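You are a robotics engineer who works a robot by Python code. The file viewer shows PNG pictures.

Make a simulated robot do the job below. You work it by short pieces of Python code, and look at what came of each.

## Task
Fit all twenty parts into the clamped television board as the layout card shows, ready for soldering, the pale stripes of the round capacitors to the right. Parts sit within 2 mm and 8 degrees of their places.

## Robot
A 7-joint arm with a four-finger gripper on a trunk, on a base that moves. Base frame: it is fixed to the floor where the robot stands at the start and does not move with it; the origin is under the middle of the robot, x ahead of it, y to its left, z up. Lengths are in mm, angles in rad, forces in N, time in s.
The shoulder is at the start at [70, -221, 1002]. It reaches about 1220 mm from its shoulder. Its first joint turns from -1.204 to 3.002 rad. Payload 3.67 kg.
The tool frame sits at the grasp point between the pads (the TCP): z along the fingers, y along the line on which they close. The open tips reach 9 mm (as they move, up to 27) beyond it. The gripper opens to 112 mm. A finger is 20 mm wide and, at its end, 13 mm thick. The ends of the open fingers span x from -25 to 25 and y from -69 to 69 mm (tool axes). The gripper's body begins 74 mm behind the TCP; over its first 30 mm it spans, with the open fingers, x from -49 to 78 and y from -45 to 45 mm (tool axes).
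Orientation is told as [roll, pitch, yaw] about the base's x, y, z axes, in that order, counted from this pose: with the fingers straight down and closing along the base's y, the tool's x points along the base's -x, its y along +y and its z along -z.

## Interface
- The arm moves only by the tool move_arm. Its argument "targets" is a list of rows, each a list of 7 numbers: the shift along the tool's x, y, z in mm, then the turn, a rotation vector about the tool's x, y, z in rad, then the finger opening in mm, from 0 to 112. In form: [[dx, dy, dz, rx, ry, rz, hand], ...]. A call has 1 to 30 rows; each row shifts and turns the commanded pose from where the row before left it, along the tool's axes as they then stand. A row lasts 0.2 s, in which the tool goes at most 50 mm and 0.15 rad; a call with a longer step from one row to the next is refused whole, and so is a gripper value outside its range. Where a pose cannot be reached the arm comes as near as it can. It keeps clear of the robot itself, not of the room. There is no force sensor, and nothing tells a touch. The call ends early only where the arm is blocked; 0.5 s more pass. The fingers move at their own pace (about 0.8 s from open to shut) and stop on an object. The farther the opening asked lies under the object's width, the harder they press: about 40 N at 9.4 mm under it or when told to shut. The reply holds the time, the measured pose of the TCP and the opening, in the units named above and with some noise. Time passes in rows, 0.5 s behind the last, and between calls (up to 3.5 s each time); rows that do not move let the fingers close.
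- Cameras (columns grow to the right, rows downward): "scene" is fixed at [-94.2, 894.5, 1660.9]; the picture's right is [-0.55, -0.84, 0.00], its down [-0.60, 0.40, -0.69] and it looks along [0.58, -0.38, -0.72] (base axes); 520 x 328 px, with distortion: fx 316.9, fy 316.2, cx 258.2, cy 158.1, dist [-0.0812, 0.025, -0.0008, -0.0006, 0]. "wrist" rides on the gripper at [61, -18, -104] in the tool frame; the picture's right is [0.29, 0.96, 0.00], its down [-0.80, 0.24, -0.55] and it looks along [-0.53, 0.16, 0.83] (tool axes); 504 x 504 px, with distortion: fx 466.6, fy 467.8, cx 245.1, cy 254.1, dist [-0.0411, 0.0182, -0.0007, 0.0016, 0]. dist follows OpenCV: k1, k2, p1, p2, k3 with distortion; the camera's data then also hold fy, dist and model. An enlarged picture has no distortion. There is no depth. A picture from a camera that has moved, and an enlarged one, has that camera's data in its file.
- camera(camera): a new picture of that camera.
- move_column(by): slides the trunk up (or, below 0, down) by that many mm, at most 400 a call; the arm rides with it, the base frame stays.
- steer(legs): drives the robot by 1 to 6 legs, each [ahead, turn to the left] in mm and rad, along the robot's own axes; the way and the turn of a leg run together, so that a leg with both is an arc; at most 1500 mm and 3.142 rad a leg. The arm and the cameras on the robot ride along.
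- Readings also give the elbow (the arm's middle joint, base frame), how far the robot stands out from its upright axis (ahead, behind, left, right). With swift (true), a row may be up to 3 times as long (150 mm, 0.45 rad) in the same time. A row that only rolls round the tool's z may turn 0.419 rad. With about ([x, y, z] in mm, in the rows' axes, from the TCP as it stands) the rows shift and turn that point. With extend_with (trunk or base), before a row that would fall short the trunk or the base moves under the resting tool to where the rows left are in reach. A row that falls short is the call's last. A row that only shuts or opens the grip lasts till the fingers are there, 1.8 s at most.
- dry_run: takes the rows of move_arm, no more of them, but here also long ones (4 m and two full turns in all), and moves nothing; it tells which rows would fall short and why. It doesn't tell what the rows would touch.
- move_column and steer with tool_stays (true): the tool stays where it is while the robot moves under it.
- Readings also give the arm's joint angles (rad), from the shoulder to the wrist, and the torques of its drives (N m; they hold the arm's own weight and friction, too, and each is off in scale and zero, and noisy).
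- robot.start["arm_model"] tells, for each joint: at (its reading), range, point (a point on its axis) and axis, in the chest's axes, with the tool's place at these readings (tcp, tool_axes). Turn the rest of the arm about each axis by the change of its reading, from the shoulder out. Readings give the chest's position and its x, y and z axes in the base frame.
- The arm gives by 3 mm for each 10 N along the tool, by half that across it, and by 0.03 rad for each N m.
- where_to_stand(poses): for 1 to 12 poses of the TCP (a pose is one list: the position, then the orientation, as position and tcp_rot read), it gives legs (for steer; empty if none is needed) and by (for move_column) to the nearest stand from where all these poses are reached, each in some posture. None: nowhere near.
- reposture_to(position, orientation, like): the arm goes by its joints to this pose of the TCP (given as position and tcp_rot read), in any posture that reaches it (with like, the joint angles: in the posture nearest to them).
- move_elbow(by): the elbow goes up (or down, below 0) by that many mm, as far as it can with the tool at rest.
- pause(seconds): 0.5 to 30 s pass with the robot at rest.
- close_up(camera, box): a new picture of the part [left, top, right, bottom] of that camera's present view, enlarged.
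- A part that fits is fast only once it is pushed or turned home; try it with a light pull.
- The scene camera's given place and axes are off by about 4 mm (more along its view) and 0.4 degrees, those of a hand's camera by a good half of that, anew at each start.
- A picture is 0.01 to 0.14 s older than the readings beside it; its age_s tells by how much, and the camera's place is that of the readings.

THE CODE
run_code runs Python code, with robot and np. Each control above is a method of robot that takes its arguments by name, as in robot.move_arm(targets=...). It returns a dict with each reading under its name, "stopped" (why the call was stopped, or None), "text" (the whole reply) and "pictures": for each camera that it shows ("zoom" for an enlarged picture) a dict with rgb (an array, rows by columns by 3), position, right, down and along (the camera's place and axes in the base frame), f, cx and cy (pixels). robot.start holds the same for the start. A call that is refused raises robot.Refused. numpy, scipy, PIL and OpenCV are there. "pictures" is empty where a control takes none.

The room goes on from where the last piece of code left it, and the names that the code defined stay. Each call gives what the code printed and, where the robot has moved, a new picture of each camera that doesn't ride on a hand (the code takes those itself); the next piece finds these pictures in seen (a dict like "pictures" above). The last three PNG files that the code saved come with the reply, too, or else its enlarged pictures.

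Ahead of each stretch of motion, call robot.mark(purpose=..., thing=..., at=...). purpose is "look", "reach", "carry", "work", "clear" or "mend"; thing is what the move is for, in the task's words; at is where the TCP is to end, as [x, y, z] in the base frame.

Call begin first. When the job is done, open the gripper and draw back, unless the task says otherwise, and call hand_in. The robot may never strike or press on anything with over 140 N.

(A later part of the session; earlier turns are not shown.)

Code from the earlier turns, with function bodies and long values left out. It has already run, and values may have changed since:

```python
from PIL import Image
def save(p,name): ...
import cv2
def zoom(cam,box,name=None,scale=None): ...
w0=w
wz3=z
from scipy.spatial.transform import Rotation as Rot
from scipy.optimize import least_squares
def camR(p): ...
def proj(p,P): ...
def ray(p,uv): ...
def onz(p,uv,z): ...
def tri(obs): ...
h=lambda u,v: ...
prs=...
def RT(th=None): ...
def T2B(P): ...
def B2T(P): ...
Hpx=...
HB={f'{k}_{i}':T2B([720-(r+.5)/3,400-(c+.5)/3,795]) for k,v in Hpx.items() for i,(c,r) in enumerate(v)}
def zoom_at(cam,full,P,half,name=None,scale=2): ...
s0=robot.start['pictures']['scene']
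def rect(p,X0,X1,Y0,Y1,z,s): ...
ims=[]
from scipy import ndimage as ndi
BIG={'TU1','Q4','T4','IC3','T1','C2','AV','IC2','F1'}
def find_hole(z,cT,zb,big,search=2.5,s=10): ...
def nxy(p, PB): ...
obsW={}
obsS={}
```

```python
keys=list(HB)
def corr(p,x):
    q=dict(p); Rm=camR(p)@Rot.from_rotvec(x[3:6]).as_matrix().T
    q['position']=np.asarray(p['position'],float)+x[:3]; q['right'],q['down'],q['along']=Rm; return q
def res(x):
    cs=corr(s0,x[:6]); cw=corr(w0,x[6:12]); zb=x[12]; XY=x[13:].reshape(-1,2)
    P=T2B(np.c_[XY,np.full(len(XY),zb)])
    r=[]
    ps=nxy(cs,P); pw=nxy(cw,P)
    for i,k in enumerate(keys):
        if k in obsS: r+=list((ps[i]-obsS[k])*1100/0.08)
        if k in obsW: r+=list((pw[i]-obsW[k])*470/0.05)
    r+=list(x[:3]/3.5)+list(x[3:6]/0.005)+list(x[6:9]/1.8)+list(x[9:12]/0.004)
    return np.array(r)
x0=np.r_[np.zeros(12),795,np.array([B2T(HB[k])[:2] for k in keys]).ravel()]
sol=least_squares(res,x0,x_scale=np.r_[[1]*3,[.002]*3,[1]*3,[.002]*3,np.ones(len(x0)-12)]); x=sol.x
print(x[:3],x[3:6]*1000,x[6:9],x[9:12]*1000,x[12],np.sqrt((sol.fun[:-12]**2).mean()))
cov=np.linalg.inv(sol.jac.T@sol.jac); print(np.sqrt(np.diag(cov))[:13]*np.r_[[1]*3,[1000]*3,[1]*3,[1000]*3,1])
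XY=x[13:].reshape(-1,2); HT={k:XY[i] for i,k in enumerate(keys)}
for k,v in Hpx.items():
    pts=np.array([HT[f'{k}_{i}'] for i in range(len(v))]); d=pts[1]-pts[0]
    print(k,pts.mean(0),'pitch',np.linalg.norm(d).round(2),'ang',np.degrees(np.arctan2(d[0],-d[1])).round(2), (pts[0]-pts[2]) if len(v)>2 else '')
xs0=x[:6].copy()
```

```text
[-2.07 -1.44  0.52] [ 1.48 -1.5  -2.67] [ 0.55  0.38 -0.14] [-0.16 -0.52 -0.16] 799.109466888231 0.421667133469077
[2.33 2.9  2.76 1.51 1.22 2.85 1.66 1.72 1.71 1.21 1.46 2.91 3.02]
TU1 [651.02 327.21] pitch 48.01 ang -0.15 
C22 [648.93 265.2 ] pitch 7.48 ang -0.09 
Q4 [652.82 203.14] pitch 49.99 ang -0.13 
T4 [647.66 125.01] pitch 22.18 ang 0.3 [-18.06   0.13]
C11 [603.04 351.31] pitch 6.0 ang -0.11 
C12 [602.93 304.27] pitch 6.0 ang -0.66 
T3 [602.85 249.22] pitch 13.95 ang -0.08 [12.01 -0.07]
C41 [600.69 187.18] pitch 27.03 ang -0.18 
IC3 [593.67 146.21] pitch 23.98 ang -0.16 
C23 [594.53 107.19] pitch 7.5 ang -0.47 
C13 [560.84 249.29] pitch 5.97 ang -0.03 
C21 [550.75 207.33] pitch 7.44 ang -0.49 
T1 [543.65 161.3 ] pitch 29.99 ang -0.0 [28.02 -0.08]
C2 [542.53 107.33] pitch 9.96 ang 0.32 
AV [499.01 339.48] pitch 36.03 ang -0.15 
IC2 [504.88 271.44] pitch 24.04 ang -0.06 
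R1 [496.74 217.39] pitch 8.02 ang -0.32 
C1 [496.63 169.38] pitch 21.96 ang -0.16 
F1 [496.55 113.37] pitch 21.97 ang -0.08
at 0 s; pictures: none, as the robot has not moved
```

```python
HBc={k:T2B(np.r_[HT[k],x[12]]) for k in keys}
best=[]
for th in np.arange(16.4,17.0,0.01):
    C=np.array([np.mean([HBc[f'{k}_{i}'] for i in range(len(v))],0) for k,v in Hpx.items()])@RT(np.radians(th))
    best.append((abs(np.exp(2j*np.pi*C[:,0]).mean())+abs(np.exp(2j*np.pi*C[:,1]).mean()),th))
print(sorted(best)[-3:])
TH=np.radians(sorted(best)[-1][1])
C={k:B2T(np.mean([HBc[f'{k}_{i}'] for i in range(len(v))],0)) for k,v in Hpx.items()}
for k in C: print(k,C[k],C[k][:2]-C['T3'][:2])
def SC(z): return corr(z,xs0)
zmA=zoom('scene',[135,165,222,220]); zmB=zoom('scene',[135,205,222,260]); zmC=zoom('scene',[195,175,282,230]); zmD=zoom('scene',[195,215,282,270]); zmE=zoom('scene',[165,245,252,300])
for k,o in prs.items():
    if k[0] in 'm512': print(k,B2T(tri([(corr(o[0][0],x[6:12]),o[0][1]),(SC(o[1][0]),o[1][1])])[0]))
def mosaic(zs,X0,X1,Y0,Y1,z,s):
    out=None
    for p in zs:
        a=rect(p,X0,X1,Y0,Y1,z,s); m=cv2.erode((a.sum(2)>0).astype(np.uint8),np.ones((7,7),np.uint8))[...,None]>0
        out=a if out is None else np.where(m,a,out)
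    return out
zms=[SC(z) for z in (zmA,zmB,zmC,zmD,zmE)]
Image.fromarray(mosaic(zms,450,880,400,730,772,3)).save('z1.png')
```

```text
[(np.float64(1.9102833686051743), np.float64(16.700000000000045)), (np.float64(1.9126104200353369), np.float64(16.680000000000042)), (np.float64(1.9166995309002424), np.float64(16.690000000000044))]
TU1 [650.39 328.46 799.11] [48.03 78.09]
C22 [648.42 266.45 799.11] [46.05 16.07]
Q4 [652.43 204.39 799.11] [ 50.06 -45.98]
T4 [647.42 126.25 799.11] [  45.06 -124.13]
C11 [602.36 352.47 799.11] [ -0.   102.09]
C12 [602.34 305.43 799.11] [-0.02 55.06]
T3 [602.37 250.38 799.11] [0. 0.]
C41 [600.33 188.34 799.11] [ -2.04 -62.04]
IC3 [593.39 147.35 799.11] [  -8.98 -103.03]
C23 [594.32 108.33 799.11] [  -8.04 -142.05]
C13 [560.36 250.36 799.11] [-42.    -0.01]
C21 [550.35 208.39 799.11] [-52.01 -41.99]
T1 [543.34 162.34 799.11] [-59.03 -88.04]
C2 [542.33 108.37 799.11] [ -60.04 -142.  ]
AV [498.36 340.44 799.11] [-104.     90.06]
IC2 [504.36 272.41 799.11] [-98.01  22.04]
R1 [496.32 218.34 799.11] [-106.05  -32.03]
C1 [496.3  170.33 799.11] [-106.07  -80.04]
F1 [496.33 114.32 799.11] [-106.04 -136.06]
mat1 [721.76 460.56 770.64]
mat2 [721.6  490.49 770.8 ]
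mat3 [749.44 460.54 771.03]
mat4 [749.64 490.49 771.06]
5Wtop [607.53 455.2  800.32]
160top [672.12 455.51 803.07]
25top [546.99 455.31 792.4 ]
at 0 s; pictures: z1.png
```

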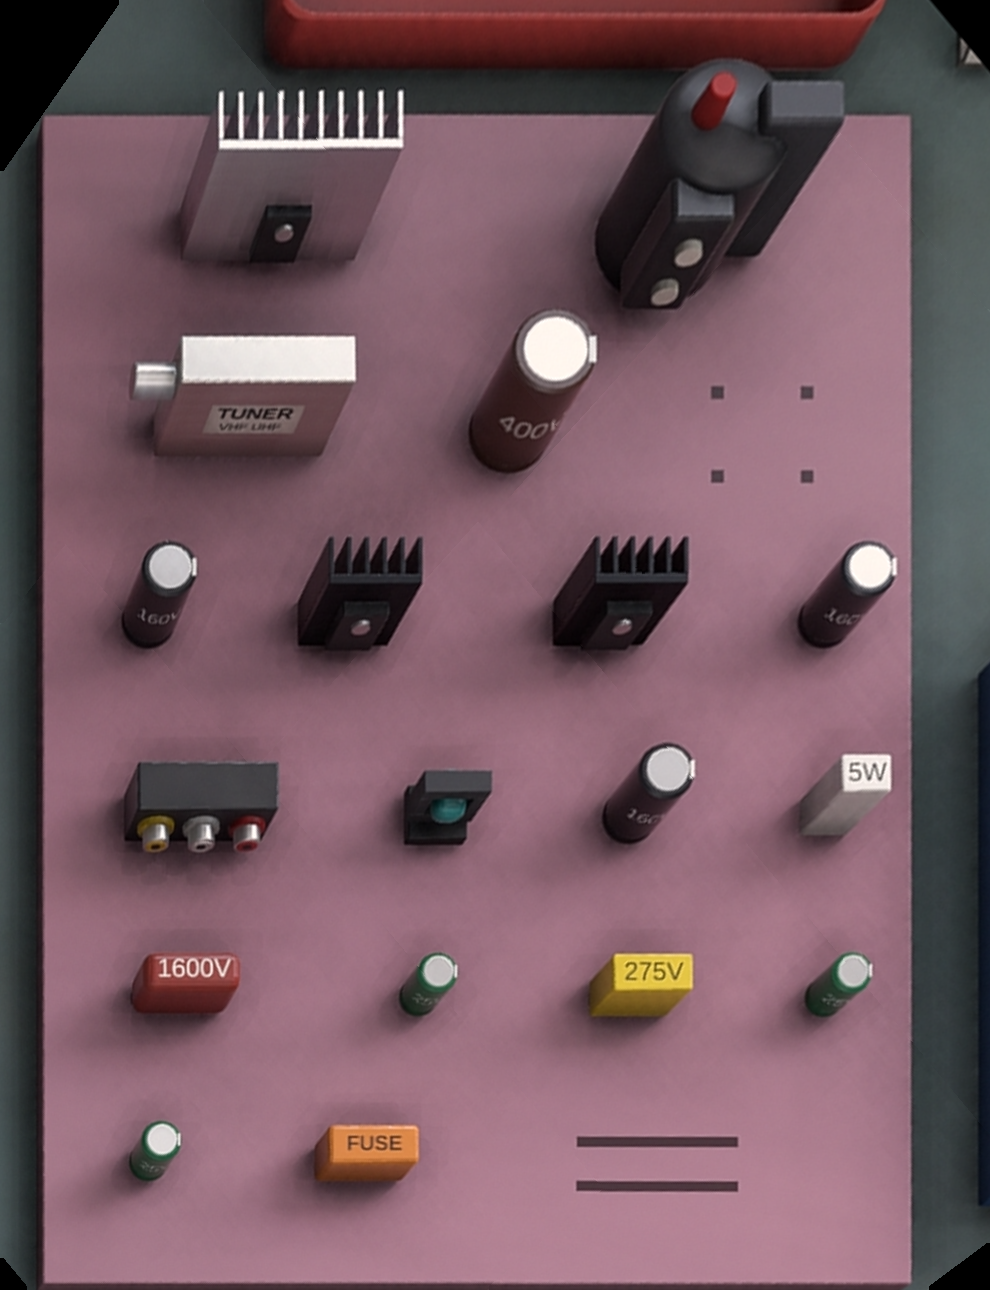

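```python
ZB=799.1; ZM=770.9
def grid(im,X0,X1,Y0,Y1,s,step=10):
    im=im.copy()
    for X in np.arange(np.ceil(X0/step)*step,X1,step):
        r=int(round((X1-X)*s-.5)); cv2.line(im,(0,r),(8,r),(255,255,0),1); cv2.putText(im,str(int(X)),(10,r+4),0,0.4,(255,255,0),1)
        for Y in np.arange(np.ceil(Y0/step)*step,Y1,step):
            c=int(round((Y1-Y)*s-.5)); cv2.circle(im,(c,r),1,(255,255,0),-1)
    for Y in np.arange(np.ceil(Y0/step)*step,Y1,step):
        c=int(round((Y1-Y)*s-.5)); cv2.putText(im,str(int(Y)),(c-12,14),0,0.4,(255,255,0),1)
    return im
zr=SC(zoom('scene',[275,85,355,135]))
Image.fromarray(grid(rect(zr,660,880,-300,-10,759,4),660,880,-300,-10,4,20)).save('z1.png')
zr2=SC(zoom('scene',[294,94,330,117],'z2.png',2))
zg=corr(zoom('wrist',[215,350,299,434]),x[6:12]); zgs=SC(zoom('scene',[195,145,275,195]))
Image.fromarray(np.hstack([grid(rect(p,690,830,280,390,760,5),690,830,280,390,5,10) for p in (zg,zgs)])).save('z3.png')
```

```text
at 0 s; pictures: z1.png, z2.png, z3.png
```

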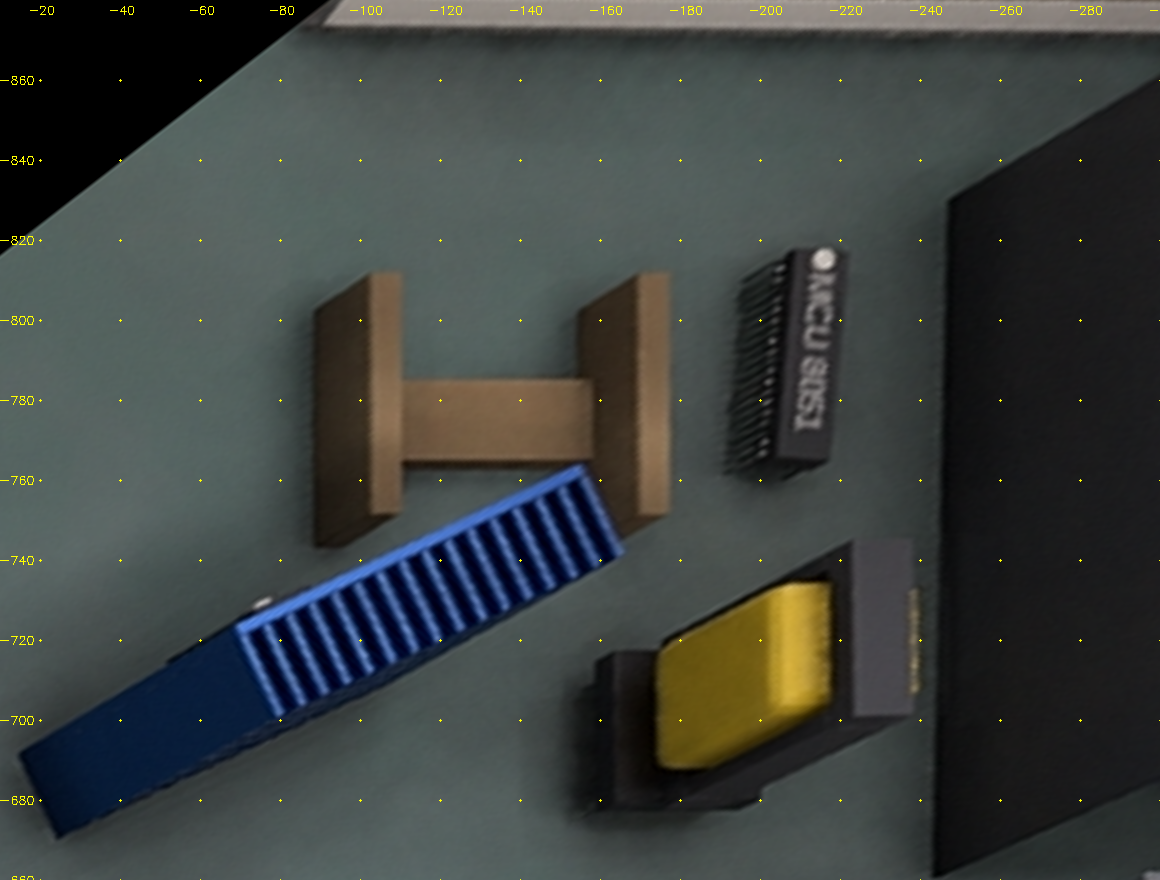

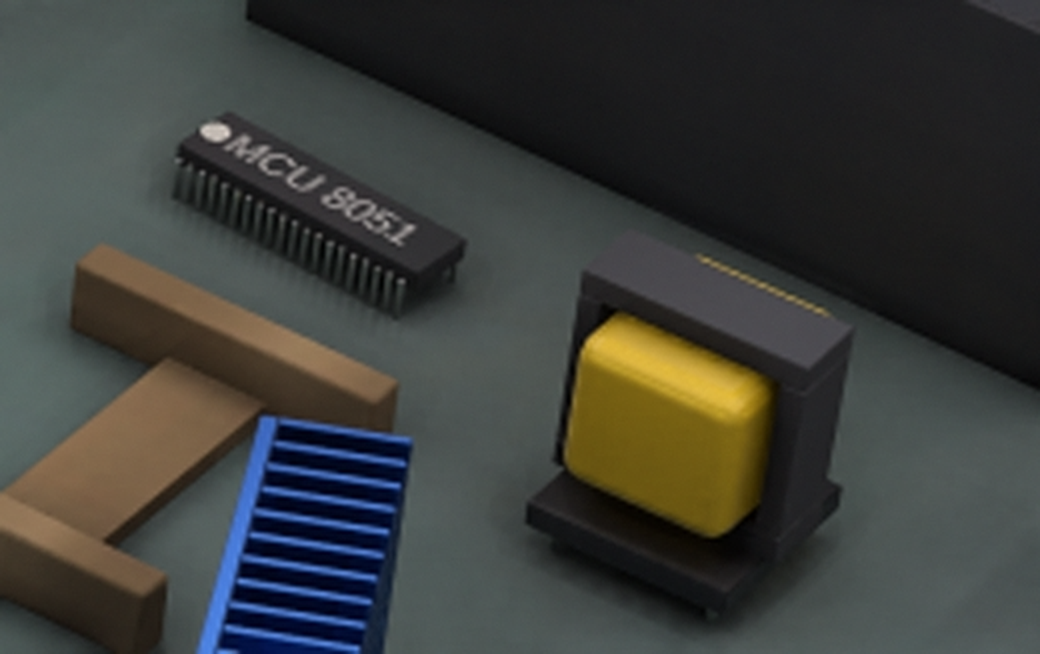

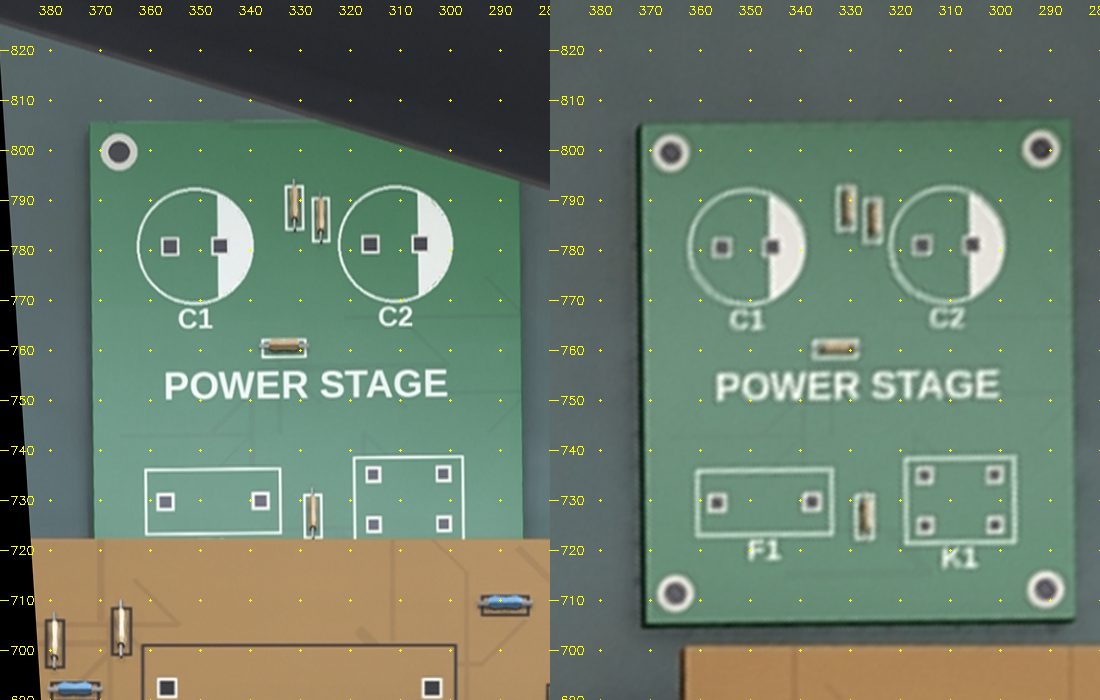

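```python
sc0=SC(s0)
Image.fromarray(grid(rect(sc0,-600,1000,-600,1300,0,0.5),-600,1000,-600,1300,0.5,200)).save('z1.png')
def rpy(yaw): return [0,0,float(yaw)]
Y90=TH+np.pi/2
pl=[(803,640,840,Y90),(492,681,810,Y90),(672,681,900,Y90),(803,512,900,Y90),(492,455,810,Y90),(496,114,835,Y90),(498,340,835,Y90),(648,126,900,Y90),(785,-201,790,TH),(697,-178,900,TH)]
r=robot.where_to_stand(poses=[[*map(float,T2B(p[:3])),*rpy(p[3])] for p in pl]); print(r['text'])
AM=robot.start['arm_model']; q0=np.array(AM['at']); AX=np.array(AM['axis']); AX/=np.linalg.norm(AX,axis=1)[:,None]; PT=np.array(AM['point']); RG=np.array(AM['range'])
def fk(q):
    R=np.eye(3); t=np.zeros(3); pts=[]; axs=[]
    for i in range(7):
        pts.append(R@PT[i]+t); axs.append(R@AX[i])
        Ri=Rot.from_rotvec(AX[i]*(q[i]-q0[i])).as_matrix()
        t=R@(PT[i]-Ri@PT[i])+t; R=R@Ri
    return R@np.array(AM['tcp'])+t, R@np.array(AM['tool_axes']).T, np.array(pts), np.array(axs)
def Rtool(rot): return Rot.from_euler('xyz',rot).as_matrix()@np.diag([-1.,1,-1])
def track(q,P,R,n=60):
    q=q.copy()
    for it in range(n):
        p,Rc,pts,axs=fk(q); e=np.r_[(P-p)/500,Rot.from_matrix(R@Rc.T).as_rotvec()]
        if np.linalg.norm(e)<1e-4: break
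        J=np.vstack([np.cross(axs,p-pts).T/500,axs.T]); e*=min(1,0.08/np.linalg.norm(e))
        q=np.clip(q+J.T@np.linalg.solve(J@J.T+1e-4*np.eye(6),e),RG[:,0],RG[:,1])
    return q,np.linalg.norm(e),np.linalg.svd(J)[1][-1] if it else 1
for (bx,by,hd) in [(0,400,20),(-30,380,35),(-50,330,50),(0,300,50)]:
    print('base',bx,by,hd); q=q0.copy(); Rb=RT(np.radians(hd))
    for p in [(600,450,950,Y90)]+pl:
        P=Rb.T@(np.array(p[:3],float)-[bx,by,1001.6]); R=Rb.T@Rtool(rpy(p[3]-TH))
        q,e,sv=track(q,P,R); print(p[:3],q,round(e,4),round(sv,2),'elb',(Rb@fk(q)[2][3]+[bx,by,1001.6]).round())
```

```text
legs: [[0.0, -1.571], [-450.0, 0.0], [0.0, 1.571]]
by: -100.0
base 0 400 20
(600, 450, 950) [ 1.46  0.82  2.09  2.15  1.75  1.98 -3.  ] 0.013 0.54 elb [620.  10. 977.]
(803, 640, 840) [ 1.51  0.47  1.78  1.48  1.5   1.75 -3.  ] 0.08 0.45 elb [661. 187. 980.]
(492, 681, 810) [ 1.45  0.38  1.75  2.05  1.54  1.75 -2.7 ] 0.0 0.57 elb [660. 237. 949.]
(672, 681, 900) [ 1.54  0.42  1.84  1.7   1.58  1.83 -3.  ] 0.08 0.51 elb [663. 216. 998.]
(803, 512, 900) [ 1.54  0.69  1.85  1.64  1.56  1.83 -3.  ] 0.08 0.49 elb [643.  75. 998.]
(492, 455, 810) [ 1.4   0.85  1.83  2.41  1.59  1.74 -2.81] 0.0 0.48 elb [611.  -4. 948.]
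(496, 114, 835) [ 1.43  1.79  1.86  2.51  1.71  1.63 -3.  ] 0.08 0.41 elb [ 244. -295. 1023.]
(498, 340, 835) [ 1.45  1.15  1.87  2.51  1.69  1.72 -3.  ] 0.0029 0.43 elb [ 527. -135.  982.]
(648, 126, 900) [ 1.45  1.53  1.96  2.18  1.73  1.8  -3.  ] 0.08 0.51 elb [ 372. -252. 1009.]
(785, -201, 790) [ 1.33  1.66  1.81  1.55  1.59  1.57 -2.91] 0.0 0.44 elb [ 310. -277. 1013.]
(697, -178, 900) [ 1.41  1.8   1.93  1.77  1.65  1.76 -2.81] 0.0 0.48 elb [ 240. -295. 1028.]
base -30 380 35
(600, 450, 950) [ 1.39  1.12  2.18  2.2   1.77  1.98 -3.  ] 0.0073 0.49 elb [622.  11. 976.]
(803, 640, 840) [ 1.45  0.78  1.87  1.55  1.48  1.78 -3.  ] 0.08 0.47 elb [672. 187. 965.]
(492, 681, 810) [ 1.39  0.66  1.84  2.11  1.53  1.78 -2.67] 0.0 0.57 elb [671. 245. 934.]
(672, 681, 900) [ 1.5   0.71  1.9   1.77  1.57  1.86 -3.  ] 0.054 0.52 elb [675. 220. 984.]
(803, 512, 900) [ 1.49  0.99  1.92  1.7   1.56  1.85 -3.  ] 0.08 0.5 elb [649.  76. 988.]
(492, 455, 810) [ 1.35  1.16  1.9   2.47  1.61  1.72 -2.81] 0.0 0.44 elb [613.  -6. 960.]
(496, 114, 835) [ 1.55  2.12  1.75  2.51  1.71  1.65 -3.  ] 0.08 0.43 elb [ 221. -278. 1013.]
(498, 340, 835) [ 1.53  1.49  1.78  2.51  1.71  1.67 -3.  ] 0.0784 0.43 elb [ 514. -139. 1006.]
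(648, 126, 900) [ 1.7   1.84  1.74  2.2   1.72  1.83 -3.  ] 0.08 0.53 elb [ 362. -240.  994.]
(785, -201, 790) [ 1.64  1.95  1.55  1.54  1.54  1.62 -2.94] 0.0 0.46 elb [ 308. -259.  990.]
(697, -178, 900) [ 1.65  2.08  1.77  1.76  1.58  1.85 -2.85] 0.0 0.51 elb [ 244. -275.  990.]
base -50 330 50
(600, 450, 950) [ 1.32  1.41  2.24  2.22  1.8   1.93 -3.  ] 0.0 0.43 elb [628.   3. 995.]
(803, 640, 840) [ 1.37  1.04  1.98  1.58  1.47  1.8  -3.  ] 0.08 0.47 elb [681. 186. 957.]
(492, 681, 810) [ 1.31  0.91  1.94  2.13  1.52  1.8  -2.65] 0.0 0.57 elb [680. 251. 926.]
(672, 681, 900) [ 1.43  0.97  1.99  1.79  1.56  1.89 -3.  ] 0.0319 0.52 elb [685. 224. 972.]
(803, 512, 900) [ 1.4   1.26  2.02  1.73  1.56  1.86 -3.  ] 0.08 0.49 elb [658.  74. 985.]
(492, 455, 810) [ 1.27  1.43  1.97  2.49  1.63  1.67 -2.79] 0.0 0.41 elb [623.  -6. 984.]
(496, 114, 835) [ 1.61  2.4   1.72  2.51  1.7   1.7  -3.  ] 0.08 0.43 elb [ 223. -277.  991.]
(498, 340, 835) [ 1.6   1.76  1.71  2.51  1.71  1.67 -3.  ] 0.08 0.43 elb [ 521. -139. 1005.]
(648, 126, 900) [ 1.86  2.1   1.69  2.22  1.68  1.95 -3.  ] 0.08 0.51 elb [ 379. -230.  939.]
(785, -201, 790) [ 1.85  2.24  1.56  1.56  1.4   1.77 -2.96] 0.0 0.48 elb [ 315. -252.  922.]
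(697, -178, 900) [ 1.8   2.33  1.79  1.78  1.49  1.98 -2.86] 0.0 0.52 elb [ 262. -266.  934.]
base 0 300 50
(600, 450, 950) [ 1.36  1.32  2.23  2.28  1.83  1.94 -2.84] 0.0 0.43 elb [697.  15. 989.]
(803, 640, 840) [ 1.38  1.    1.96  1.66  1.48  1.8  -3.  ] 0.08 0.49 elb [733. 176. 955.]
(492, 681, 810) [ 1.33  0.81  1.92  2.14  1.52  1.8  -2.54] 0.0 0.57 elb [726. 274. 923.]
(672, 681, 900) [ 1.44  0.9   1.98  1.84  1.57  1.89 -2.92] 0.0 0.53 elb [735. 228. 971.]
(803, 512, 900) [ 1.39  1.23  2.03  1.82  1.58  1.87 -3.  ] 0.08 0.51 elb [713.  61. 980.]
(492, 455, 810) [ 1.27  1.29  1.99  2.51  1.63  1.71 -2.61] 0.0288 0.41 elb [700.  26. 964.]
(496, 114, 835) [ 1.61  2.42  1.75  2.51  1.74  1.69 -3.  ] 0.08 0.43 elb [ 263. -308.  994.]
(498, 340, 835) [ 1.56  1.66  1.76  2.51  1.74  1.66 -2.84] 0.08 0.43 elb [ 608. -131. 1009.]
(648, 126, 900) [ 1.91  2.1   1.67  2.34  1.73  1.98 -3.  ] 0.08 0.47 elb [ 431. -257.  927.]
(785, -201, 790) [ 1.89  2.32  1.56  1.73  1.39  1.82 -2.88] 0.0 0.52 elb [ 325. -287.  898.]
(697, -178, 900) [ 1.82  2.4   1.8   1.93  1.53  2.01 -2.78] 0.0001 0.55 elb [ 277. -300.  920.]
at 0 s; pictures: scene, z1.png
```

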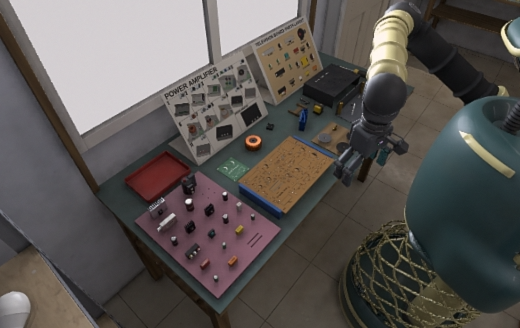

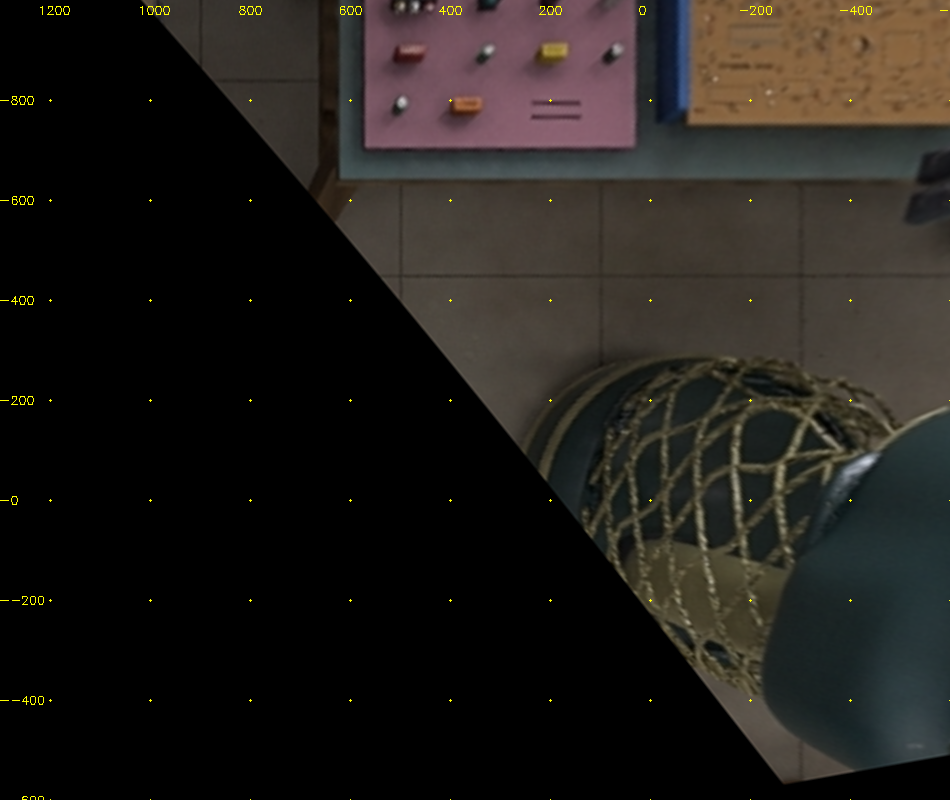

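```python
for q4 in (0.3,0.8,1.2,1.6,2.0,2.2,2.4,2.51):
    q=q0.copy(); q[3]=q4; pts=fk(q)[2]; print(q4,np.linalg.norm(pts[5]-pts[1]).round())
YL=TH-np.pi/2
pl=[(492,610,810,YL),(496,114,835,YL),(803,640,840,YL),(492,681,810,YL),(672,681,900,YL),(803,512,900,YL),(492,455,810,YL),(496,218,835,YL),(648,126,900,YL),(785,-201,790,TH-np.pi),(697,-178,900,TH)]
for (bx,by,hd) in [(30,430,-16.7),(0,420,0)]:
    print('base',bx,by,hd); q=q0.copy(); Rb=RT(np.radians(hd))
    for p in pl:
        P=Rb.T@(np.array(p[:3],float)-[bx,by,1001.6]); R=Rb.T@Rtool(rpy(p[3]-TH))
        q,e,sv=track(q,P,R); print(p[:3],q,round(e,4),round(sv,2),'elb',(Rb@fk(q)[2][3]+[bx,by,1001.6]).round())
```

```text
0.3 1000.0
0.8 950.0
1.2 867.0
1.6 750.0
2.0 603.0
2.2 520.0
2.4 432.0
2.51 382.0
base 30 430 -16.7
(492, 610, 810) [ 2.   -0.13  1.35  1.96  1.89  1.17  0.12] 0.0 0.46 elb [ 511.  162. 1207.]
(496, 114, 835) [ 2.1   0.9   1.1   2.31  1.79  1.33 -0.56] 0.0 0.48 elb [ 216. -263. 1163.]
(803, 640, 840) [ 1.86 -0.31  1.31  1.11  1.98  1.39 -0.52] 0.0 0.33 elb [ 536.  246. 1131.]
(492, 681, 810) [ 2.02 -0.27  1.36  1.83  1.94  1.16  0.12] 0.0 0.45 elb [ 510.  234. 1209.]
(672, 681, 900) [ 1.99 -0.27  1.4   1.41  2.03  1.38 -0.27] 0.0 0.41 elb [ 515.  232. 1198.]
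(803, 512, 900) [ 1.93 -0.07  1.34  1.3   1.99  1.43 -0.56] 0.0 0.38 elb [ 520.  126. 1174.]
(492, 455, 810) [2.02 0.17 1.27 2.18 1.83 1.15 0.03] 0.0 0.44 elb [ 470.   11. 1217.]
(496, 218, 835) [ 2.08  0.69  1.15  2.32  1.82  1.26 -0.35] 0.0 0.46 elb [ 306. -201. 1197.]
(648, 126, 900) [ 2.08  0.69  1.17  1.93  1.92  1.39 -0.73] 0.0 0.5 elb [ 304. -203. 1195.]
(785, -201, 790) [1.92 0.72 0.96 1.26 1.94 1.31 0.12] 0.0 0.35 elb [ 317. -223. 1122.]
(697, -178, 900) [ 1.98  0.92  1.2   1.53  1.82  1.54 -2.87] 0.0 0.44 elb [ 225. -271. 1126.]
base 0 420 0
(492, 610, 810) [1.97 0.14 1.28 2.03 1.84 1.2  0.21] 0.0 0.46 elb [ 553.  161. 1194.]
(496, 114, 835) [ 2.18  1.27  1.04  2.39  1.73  1.48 -0.5 ] 0.0 0.49 elb [ 234. -288. 1093.]
(803, 640, 840) [ 1.86  0.02  1.25  1.24  1.95  1.38 -0.44] 0.0 0.36 elb [ 572.  225. 1138.]
(492, 681, 810) [ 1.99 -0.    1.28  1.9   1.9   1.18  0.2 ] 0.0 0.45 elb [ 549.  235. 1204.]
(672, 681, 900) [ 1.98  0.02  1.32  1.5   2.    1.38 -0.19] 0.0 0.43 elb [ 552.  221. 1199.]
(803, 512, 900) [ 1.94  0.25  1.26  1.42  1.96  1.43 -0.48] 0.0 0.41 elb [ 552.  105. 1176.]
(492, 455, 810) [2.02 0.45 1.19 2.26 1.8  1.19 0.12] 0.0 0.45 elb [ 511.    5. 1202.]
(496, 218, 835) [ 2.15  1.01  1.07  2.4   1.77  1.35 -0.28] 0.0001 0.46 elb [ 334. -225. 1153.]
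(648, 126, 900) [ 2.17  1.03  1.08  2.02  1.86  1.48 -0.66] 0.0 0.52 elb [ 325. -229. 1155.]
(785, -201, 790) [2.02 1.1  0.92 1.38 1.82 1.38 0.18] 0.0 0.37 elb [ 314. -252. 1096.]
(697, -178, 900) [ 2.16  1.28  1.07  1.63  1.74  1.63 -2.83] 0.0 0.46 elb [ 230. -290. 1088.]
at 0 s; pictures: none, as the robot has not moved
```

```python
robot.mark(purpose='reach',thing='the parts on the mat (stand where mat and board are both in reach)',at=[float(v) for v in T2B([290,790,1073])])
r=robot.steer(legs=[[0,-1.302],[-425,0],[0,1.506]]); print(r['text']); last=r
print(r['pictures'].keys())
w1=robot.camera(camera='wrist')['pictures']['wrist']; save(w1,'w.png'); print(B2T(r['position']))
```

```text
time_s: 9.5
position: [12.9, 836.1, 1071.6]
tcp_rot: [0.002, -0.001, 0.19]
grip_width: 112.2
joint angles: [2.119, -0.346, 1.923, 1.773, 2.1, 1.599, -0.923]
joint torques: [26.89, 16.57, 15.91, -4.55, 0.16, -0.83, 0.06]
elbow: [347.2, 492.2, 1262.7]
trunk travel left (down, up): [-450.0, 390.0]
robot x, y, heading: [-116.9, 417.4, 0.191]
stands out: [569.0, 280.0, 466.0, 307.0]
chest position: [-118.6, 414.8, 1002.7]
chest axes: [[0.9819, 0.1896, -0.0002], [-0.1896, 0.9819, 0.0001], [0.0003, 0.0, 1.0]]
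dict_keys([])
[ 252.48  797.17 1071.6 ]
at 9 s; pictures: scene, w.png
```

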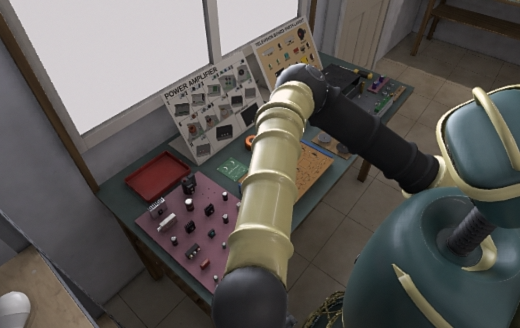

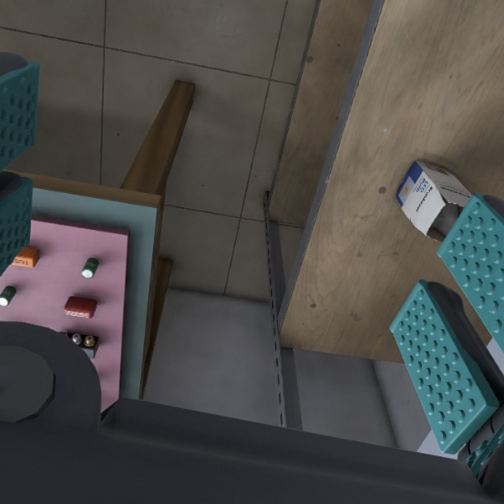

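```python
from scipy.spatial.transform import Slerp
S={'P':np.array(last['position'],float),'R':Rtool([0,0,last['tcp_rot'][2]]),'g':112.0}
LOG=[]
def RY(yawT): return Rtool([0,0,TH+yawT])     # yaw counted from the table's frame
def rows_from(poses):
    P,R=S['P'].copy(),S['R'].copy(); rows=[]
    for Pn,Rn,g in poses:
        rows.append([*map(float,R.T@(Pn-P)),*map(float,Rot.from_matrix(R.T@Rn).as_rotvec()),float(g)]); P,R=Pn,Rn
    return rows
def smooth(pts,rad):
    pts=[np.array(p,float) for p in pts]; out=[pts[0]]
    for i in range(1,len(pts)-1):
        a,b,c=pts[i-1],pts[i],pts[i+1]; la,lc=np.linalg.norm(b-a),np.linalg.norm(c-b)
        rr=rad[i-1] if np.ndim(rad) else rad
        p0=b+(a-b)/la*min(rr,la*(0.5 if i>1 else 0.7)); p1=b+(c-b)/lc*min(rr,lc*(0.5 if i<len(pts)-2 else 0.7))
        out+=[(1-t)**2*p0+2*t*(1-t)*b+t*t*p1 for t in np.linspace(0,1,12)]
    out.append(pts[-1]); return np.array(out)
def plan(wpT,R=None,g=None,rad=40,vmax=46,v0=14,v1=10,acc=14,rwin=(0,1),gwin=(0,0.6)):
    pts=smooth([S['P']]+[T2B(p) for p in wpT],rad); s=np.r_[0,np.cumsum(np.linalg.norm(np.diff(pts,axis=0),axis=1))]; L=s[-1]
    R=S['R'] if R is None else R; g=S['g'] if g is None else g
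    rv=Rot.from_matrix(S['R'].T@R).as_rotvec(); ang=np.linalg.norm(rv); n=1
    while True:
        v=np.minimum(np.minimum(v0+acc*np.arange(n),v1+acc*np.arange(n)[::-1]),vmax).astype(float)
        if v.sum()>=L and ang<=0.14*np.floor(n*(rwin[1]-rwin[0])+1e-9)+1e-9: break
        n+=1
    ss=np.cumsum(v)/v.sum()*L; poses=[]
    for i in range(n):
        P=np.array([np.interp(ss[i],s,pts[:,j]) for j in range(3)]) if L>1e-6 else pts[-1]; t=(i+1)/n
        fr=np.clip((t-rwin[0])/(rwin[1]-rwin[0]),0,1); fg=np.clip((t-gwin[0])/(gwin[1]-gwin[0]),0,1)
        poses.append((P,S['R']@Rot.from_rotvec(rv*fr).as_matrix(),g if fg>0 else S['g']))
    return poses
def run(poses,verbose=True):
    global last
    for i in range(0,len(poses),30):
        ps=poses[i:i+30]; r=robot.move_arm(targets=rows_from(ps)); last=r
        S['P'],S['R'],S['g']=ps[-1][0].copy(),ps[-1][1].copy(),ps[-1][2]
        LOG.append((S['P'].copy(),S['R'].copy(),S['g'],{k:r[k] for k in r if k not in('pictures',)}))
        if r['stopped']: print('STOPPED',r['text']); raise RuntimeError('stopped')
    if verbose: status()
    return r
def status():
    r=last; e=Rot.from_matrix(RT().T@Rtool(r['tcp_rot'])@S['R'].T@RT()).as_rotvec()
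    print('t',r['time_s'],'cmd',B2T(S['P']),'meas-cmd',B2T(np.array(r['position'])-S['P']),'rot mrad',(e*1000).round(1),'grip',r['grip_width'],'tq',r['joint torques'])
def mark(purpose,thing,PT_): robot.mark(purpose=purpose,thing=thing,at=[float(v) for v in T2B(PT_)])
def wcam(name=None):
    p=robot.camera(camera='wrist')['pictures']['wrist']
    if name: save(p,name)
    return p
RL=RY(-np.pi/2)
ps=plan([[480,620,960],[492,610,890]],RL,28,rad=80)
print(robot.dry_run(targets=rows_from(ps))['text'])
mark('reach','fuse',[492,610,810])
r=run(ps); print(r['text'],r['pictures'].keys())
w2=wcam('w.png')
zg1=SC(zoom_at('scene',s0,T2B([492,610,900]),55,'z1.png'))
```

```text
every row is in reach
t 12.0 cmd [492. 610. 890.] meas-cmd [-1.72 -2.3  -1.  ] rot mrad [-3.  -2.  -2.5] grip 28.0 tq [38.86, 8.32, 15.32, -3.43, 0.04, -0.63, 0.03]
time_s: 12.0
position: [295.1, 722.9, 889.0]
tcp_rot: [0.002, -0.003, -1.282]
grip_width: 28.0
joint angles: [2.1, 0.082, 1.353, 1.991, 2.009, 1.229, 0.103]
joint torques: [38.86, 8.32, 15.32, -3.43, 0.04, -0.63, 0.03]
elbow: [436.6, 288.8, 1259.5]
joints allow a turn about the tool's z of: [3.491, -3.142]
trunk travel left (down, up): [-450.0, 390.0]
robot x, y, heading: [-116.9, 417.4, 0.191]
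stands out: [611.0, 280.0, 310.0, 314.0]
chest position: [-118.8, 414.6, 1002.7]
chest axes: [[0.9821, 0.1885, 0.0], [-0.1885, 0.9821, 0.0001], [0.0, -0.0001, 1.0]] dict_keys([])
at 12 s; pictures: scene, w.png, z1.png
```

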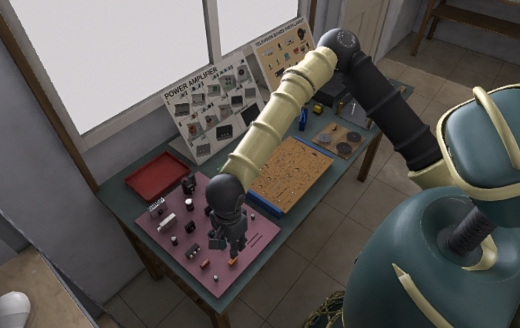

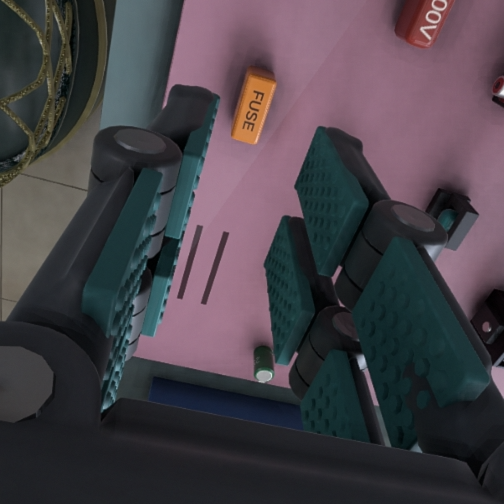

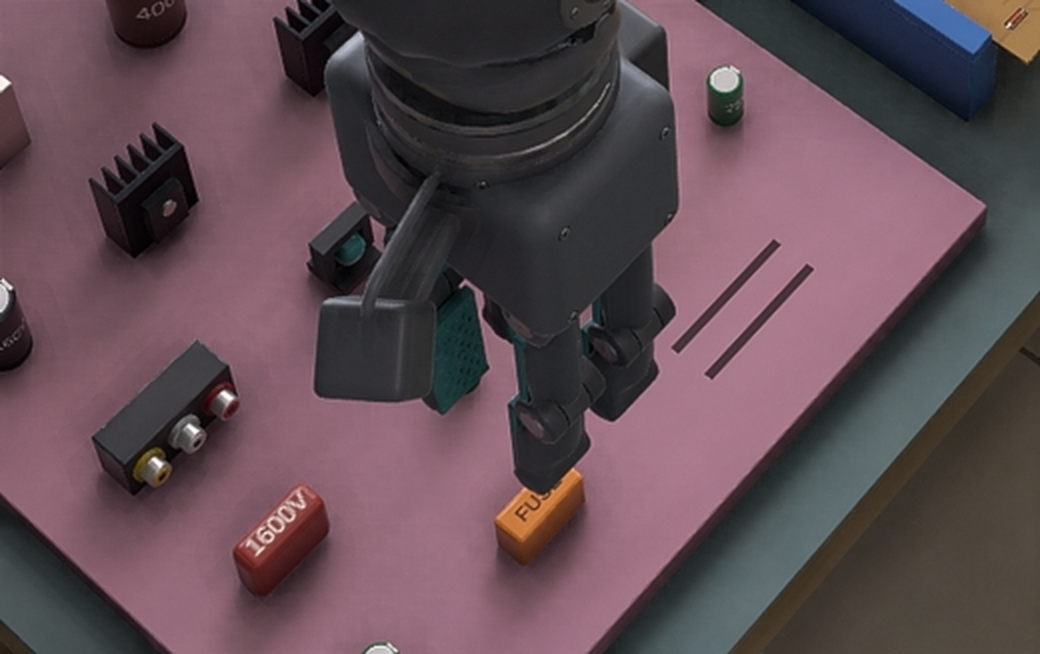

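```python
def toolpose(r=None):
    r=last if r is None else r
    return np.array(r['position'],float),Rtool(r['tcp_rot'])
Pt,Rt=toolpose()
print('cam in tool',Rt.T@(w2['position']-Pt),(camR(w2)@Rt).round(4).tolist())
Pt0,Rt0=toolpose(robot.start); print(Rt0.T@(w0['position']-Pt0),(camR(w0)@Rt0).round(4).tolist())
za=zoom('wrist',[130,50,380,300],'z1.png',2); zb=zoom('wrist',[120,190,330,400],'z2.png',2)
Image.fromarray(np.hstack([grid(rect(p,440,600,430,700,ZM,4),440,600,430,700,4,20) for p in (w2,)])).save('z3.png')
```

```text
cam in tool [  61.88  -18.45 -104.02] [[0.2893, 0.9572, 0.0023], [-0.7968, 0.2422, -0.5536], [-0.5305, 0.1583, 0.8328]]
[  61.28  -18.46 -102.44] [[0.2881, 0.9576, 0.0003], [-0.7978, 0.2402, -0.5529], [-0.5295, 0.1591, 0.8332]]
at 12 s; pictures: z1.png, z2.png, z3.png
```

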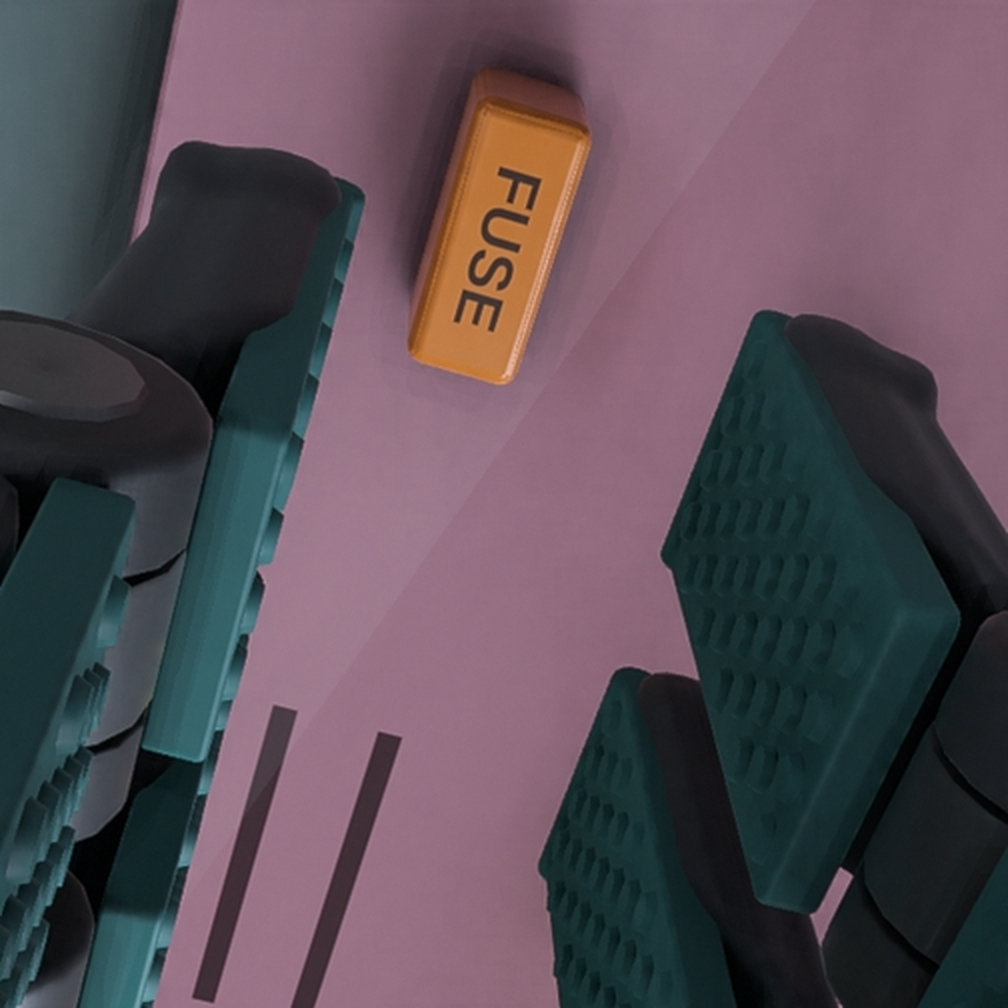

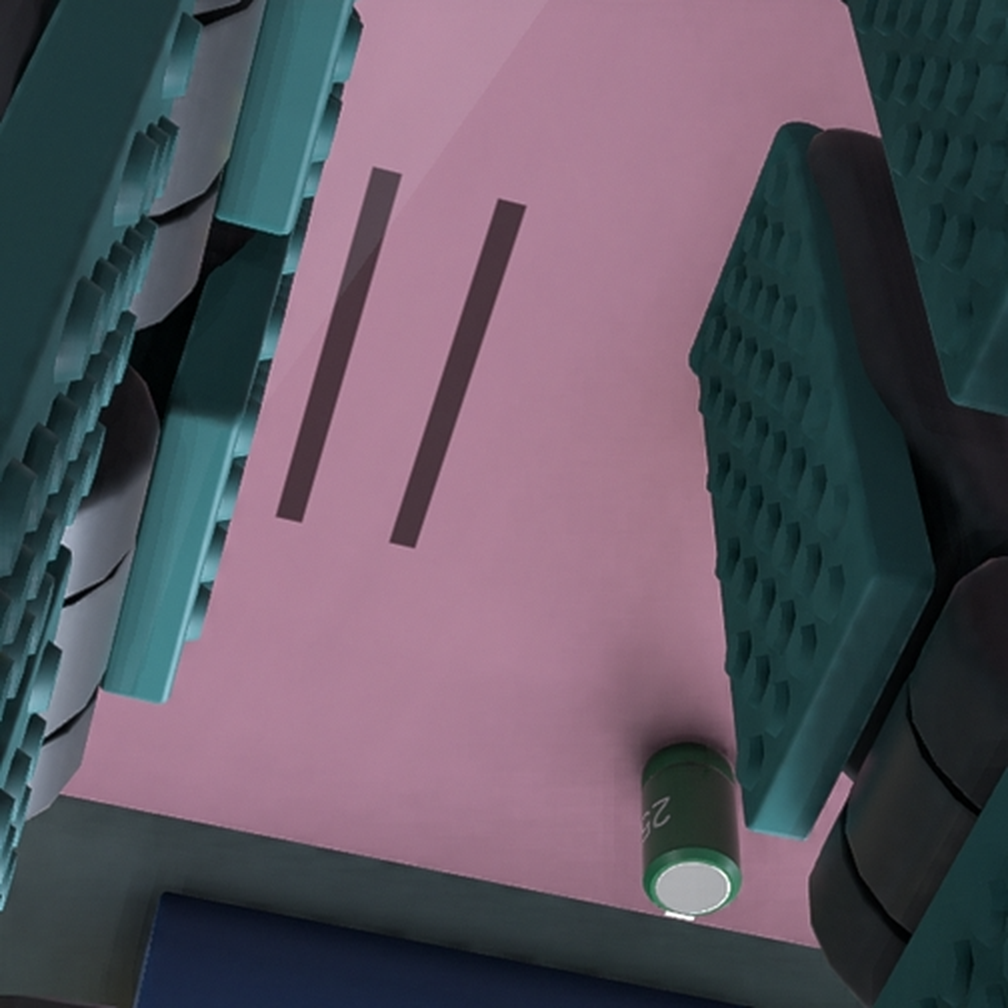

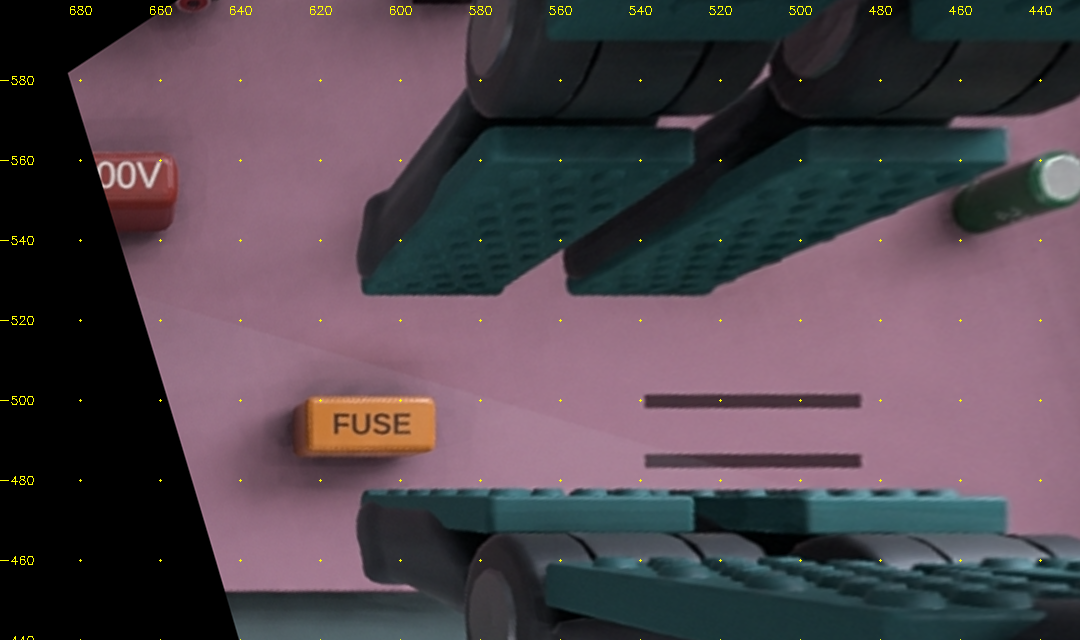

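```python
def lum(im): return im.astype(np.float32)@np.array([.3,.5,.2],np.float32)
def find_disc(p,cT,r,s=12,show=None,skip=35,chan=None,sign=-1,rng=(1.6,0.8,0.5)):
    R=r+5; im=rect(p,cT[0]-R,cT[0]+R,cT[1]-R,cT[1]+R,cT[2],s); g=cv2.GaussianBlur(lum(im) if chan is None else chan(im),(0,0),1.0); n=g.shape[0]
    c=np.array([n/2-.5,n/2-.5]); rr=r*s
    if chan is None:
        m=(g>0.5*(np.percentile(g,97)+np.percentile(g,30)))&(im.min(2)>0.72*im.max(2)); m=ndi.binary_opening(m,iterations=int(s*0.9)); lab,k=ndi.label(m)
        if k:
            cs=np.array(ndi.center_of_mass(m,lab,range(1,k+1))); c=cs[np.argmin(np.linalg.norm(cs-c,axis=1))]
    A=np.radians(np.arange(skip,361-skip,4)); D=np.c_[np.sin(A),np.cos(A)]
    for w in rng:
        t=np.arange(-w*s,w*s+.1,.5); pr=ndi.map_coordinates(g,(c[:,None,None]+D.T[:,:,None]*(rr+t)),order=1); gr=sign*np.gradient(pr,axis=1)
        E=c+D*(rr+t[gr.argmax(1)])[:,None]
        so=least_squares(lambda q:np.linalg.norm(E-q[:2],axis=1)-q[2],np.r_[c,rr],loss='cauchy',f_scale=0.08*s); c,rr=so.x[:2],so.x[2]
    if show is not None:
        im=im.copy(); cv2.circle(im,(int(c[1]*16),int(c[0]*16)),int(rr*16),(255,0,0),1,cv2.LINE_AA,4); show.append(cv2.resize(im,(200,200)))
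    return np.array([cT[0]+R-(c[0]+.5)/s,cT[1]+R-(c[1]+.5)/s,cT[2]]),rr/s,float(np.median(abs(so.fun))/s)
def find_dark(p,cT,hx,hy,s=10):
    im=lum(rect(p,cT[0]-hx-4,cT[0]+hx+4,cT[1]-hy-4,cT[1]+hy+4,cT[2],s)); bg=np.percentile(im,80); lo=np.percentile(im,4)
    w=np.clip(((bg+lo)/2-im)/(0.25*(bg-lo))+.5,0,1); c=ndi.center_of_mass(w)
    return np.array([cT[0]+hx+4-(c[0]+.5)/s,cT[1]+hy+4-(c[1]+.5)/s,cT[2]])
FE={'g1':(492.3,680.5,792.4,4.9),'g2':(547.1,590.5,792.4,4.9),'g3':(547.1,455.5,792.4,4.9),'k1':(672.2,680.5,803,6.6),'k2':(607.5,520.5,803,6.6),'k3':(672.2,455.5,803,6.6),'b1':(735.6,560.5,815,10.4)}
FD={'s1':(484.7,510.5,ZM,1.7,27),'s2':(499.9,510.5,ZM,1.7,27),'m1':(721.6,460.5,ZM,2,2),'m2':(721.6,490.5,ZM,2,2),'m3':(749.6,460.5,ZM,2,2),'m4':(749.6,490.5,ZM,2,2)}
def best_of(zs,PT_):
    return min(zs,key=lambda z:np.abs((proj(z,T2B(PT_))[0]-[260,163])/[260,163]).max())
sh=[]; OBS={'S':dict(obsS),'w0':dict(obsW),'w2':{},'w1':{}}
def meas(tag,p,k):
    if k in FE: q,r_,e=find_disc(p,FE[k][:3],FE[k][3],show=sh); print(tag,k,q,round(r_,2),round(e,2))
    else: q=find_dark(p,FD[k][:3],*FD[k][3:]); print(tag,k,q)
    OBS[tag][k]=nxy(p,T2B(q))[0]
for k,v in {**FE,**FD}.items(): meas('S',best_of(zms,v[:3]),k)
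for k in ['g3','k3','m1','m2','m3','m4']: meas('w0',wz3,k)
for k in ['g3','s1','s2']: meas('w2',zb,k)
for k in ['g1']: meas('w1',w1,k)
Image.fromarray(np.vstack([np.hstack(sh[:6]),np.hstack(sh[5:11])])).save('z1.png')
```

```text
S g1 [492.55 680.61 792.4 ] 4.93 0.04
S g2 [547.37 590.58 792.4 ] 4.97 0.05
S g3 [547.54 455.55 792.4 ] 5.0 0.04
S k1 [672.74 680.45 803.  ] 6.85 0.04
S k2 [607.86 520.29 803.  ] 6.84 0.04
S k3 [672.77 455.32 803.  ] 6.73 0.05
S b1 [734.74 561.09 815.  ] 10.12 0.05
S s1 [484.9  510.42 770.9 ]
S s2 [499.78 510.43 770.9 ]
S m1 [721.81 460.44 770.9 ]
S m2 [722.07 490.38 770.9 ]
S m3 [749.82 460.47 770.9 ]
S m4 [750.1 490.4 770.9]
w0 g3 [546.27 455.15 792.4 ] 4.97 0.05
w0 k3 [671.7  455.36 803.  ] 6.73 0.04
w0 m1 [720.34 460.88 770.9 ]
w0 m2 [720.76 490.48 770.9 ]
w0 m3 [748.67 460.5  770.9 ]
w0 m4 [748.71 490.48 770.9 ]
w2 g3 [547.73 456.88 792.4 ] 4.96 0.04
w2 s1 [484.94 511.5  770.9 ]
w2 s2 [499.87 511.69 770.9 ]
w1 g1 [494.01 680.38 792.4 ] 4.96 0.13
at 12 s; pictures: z1.png
```

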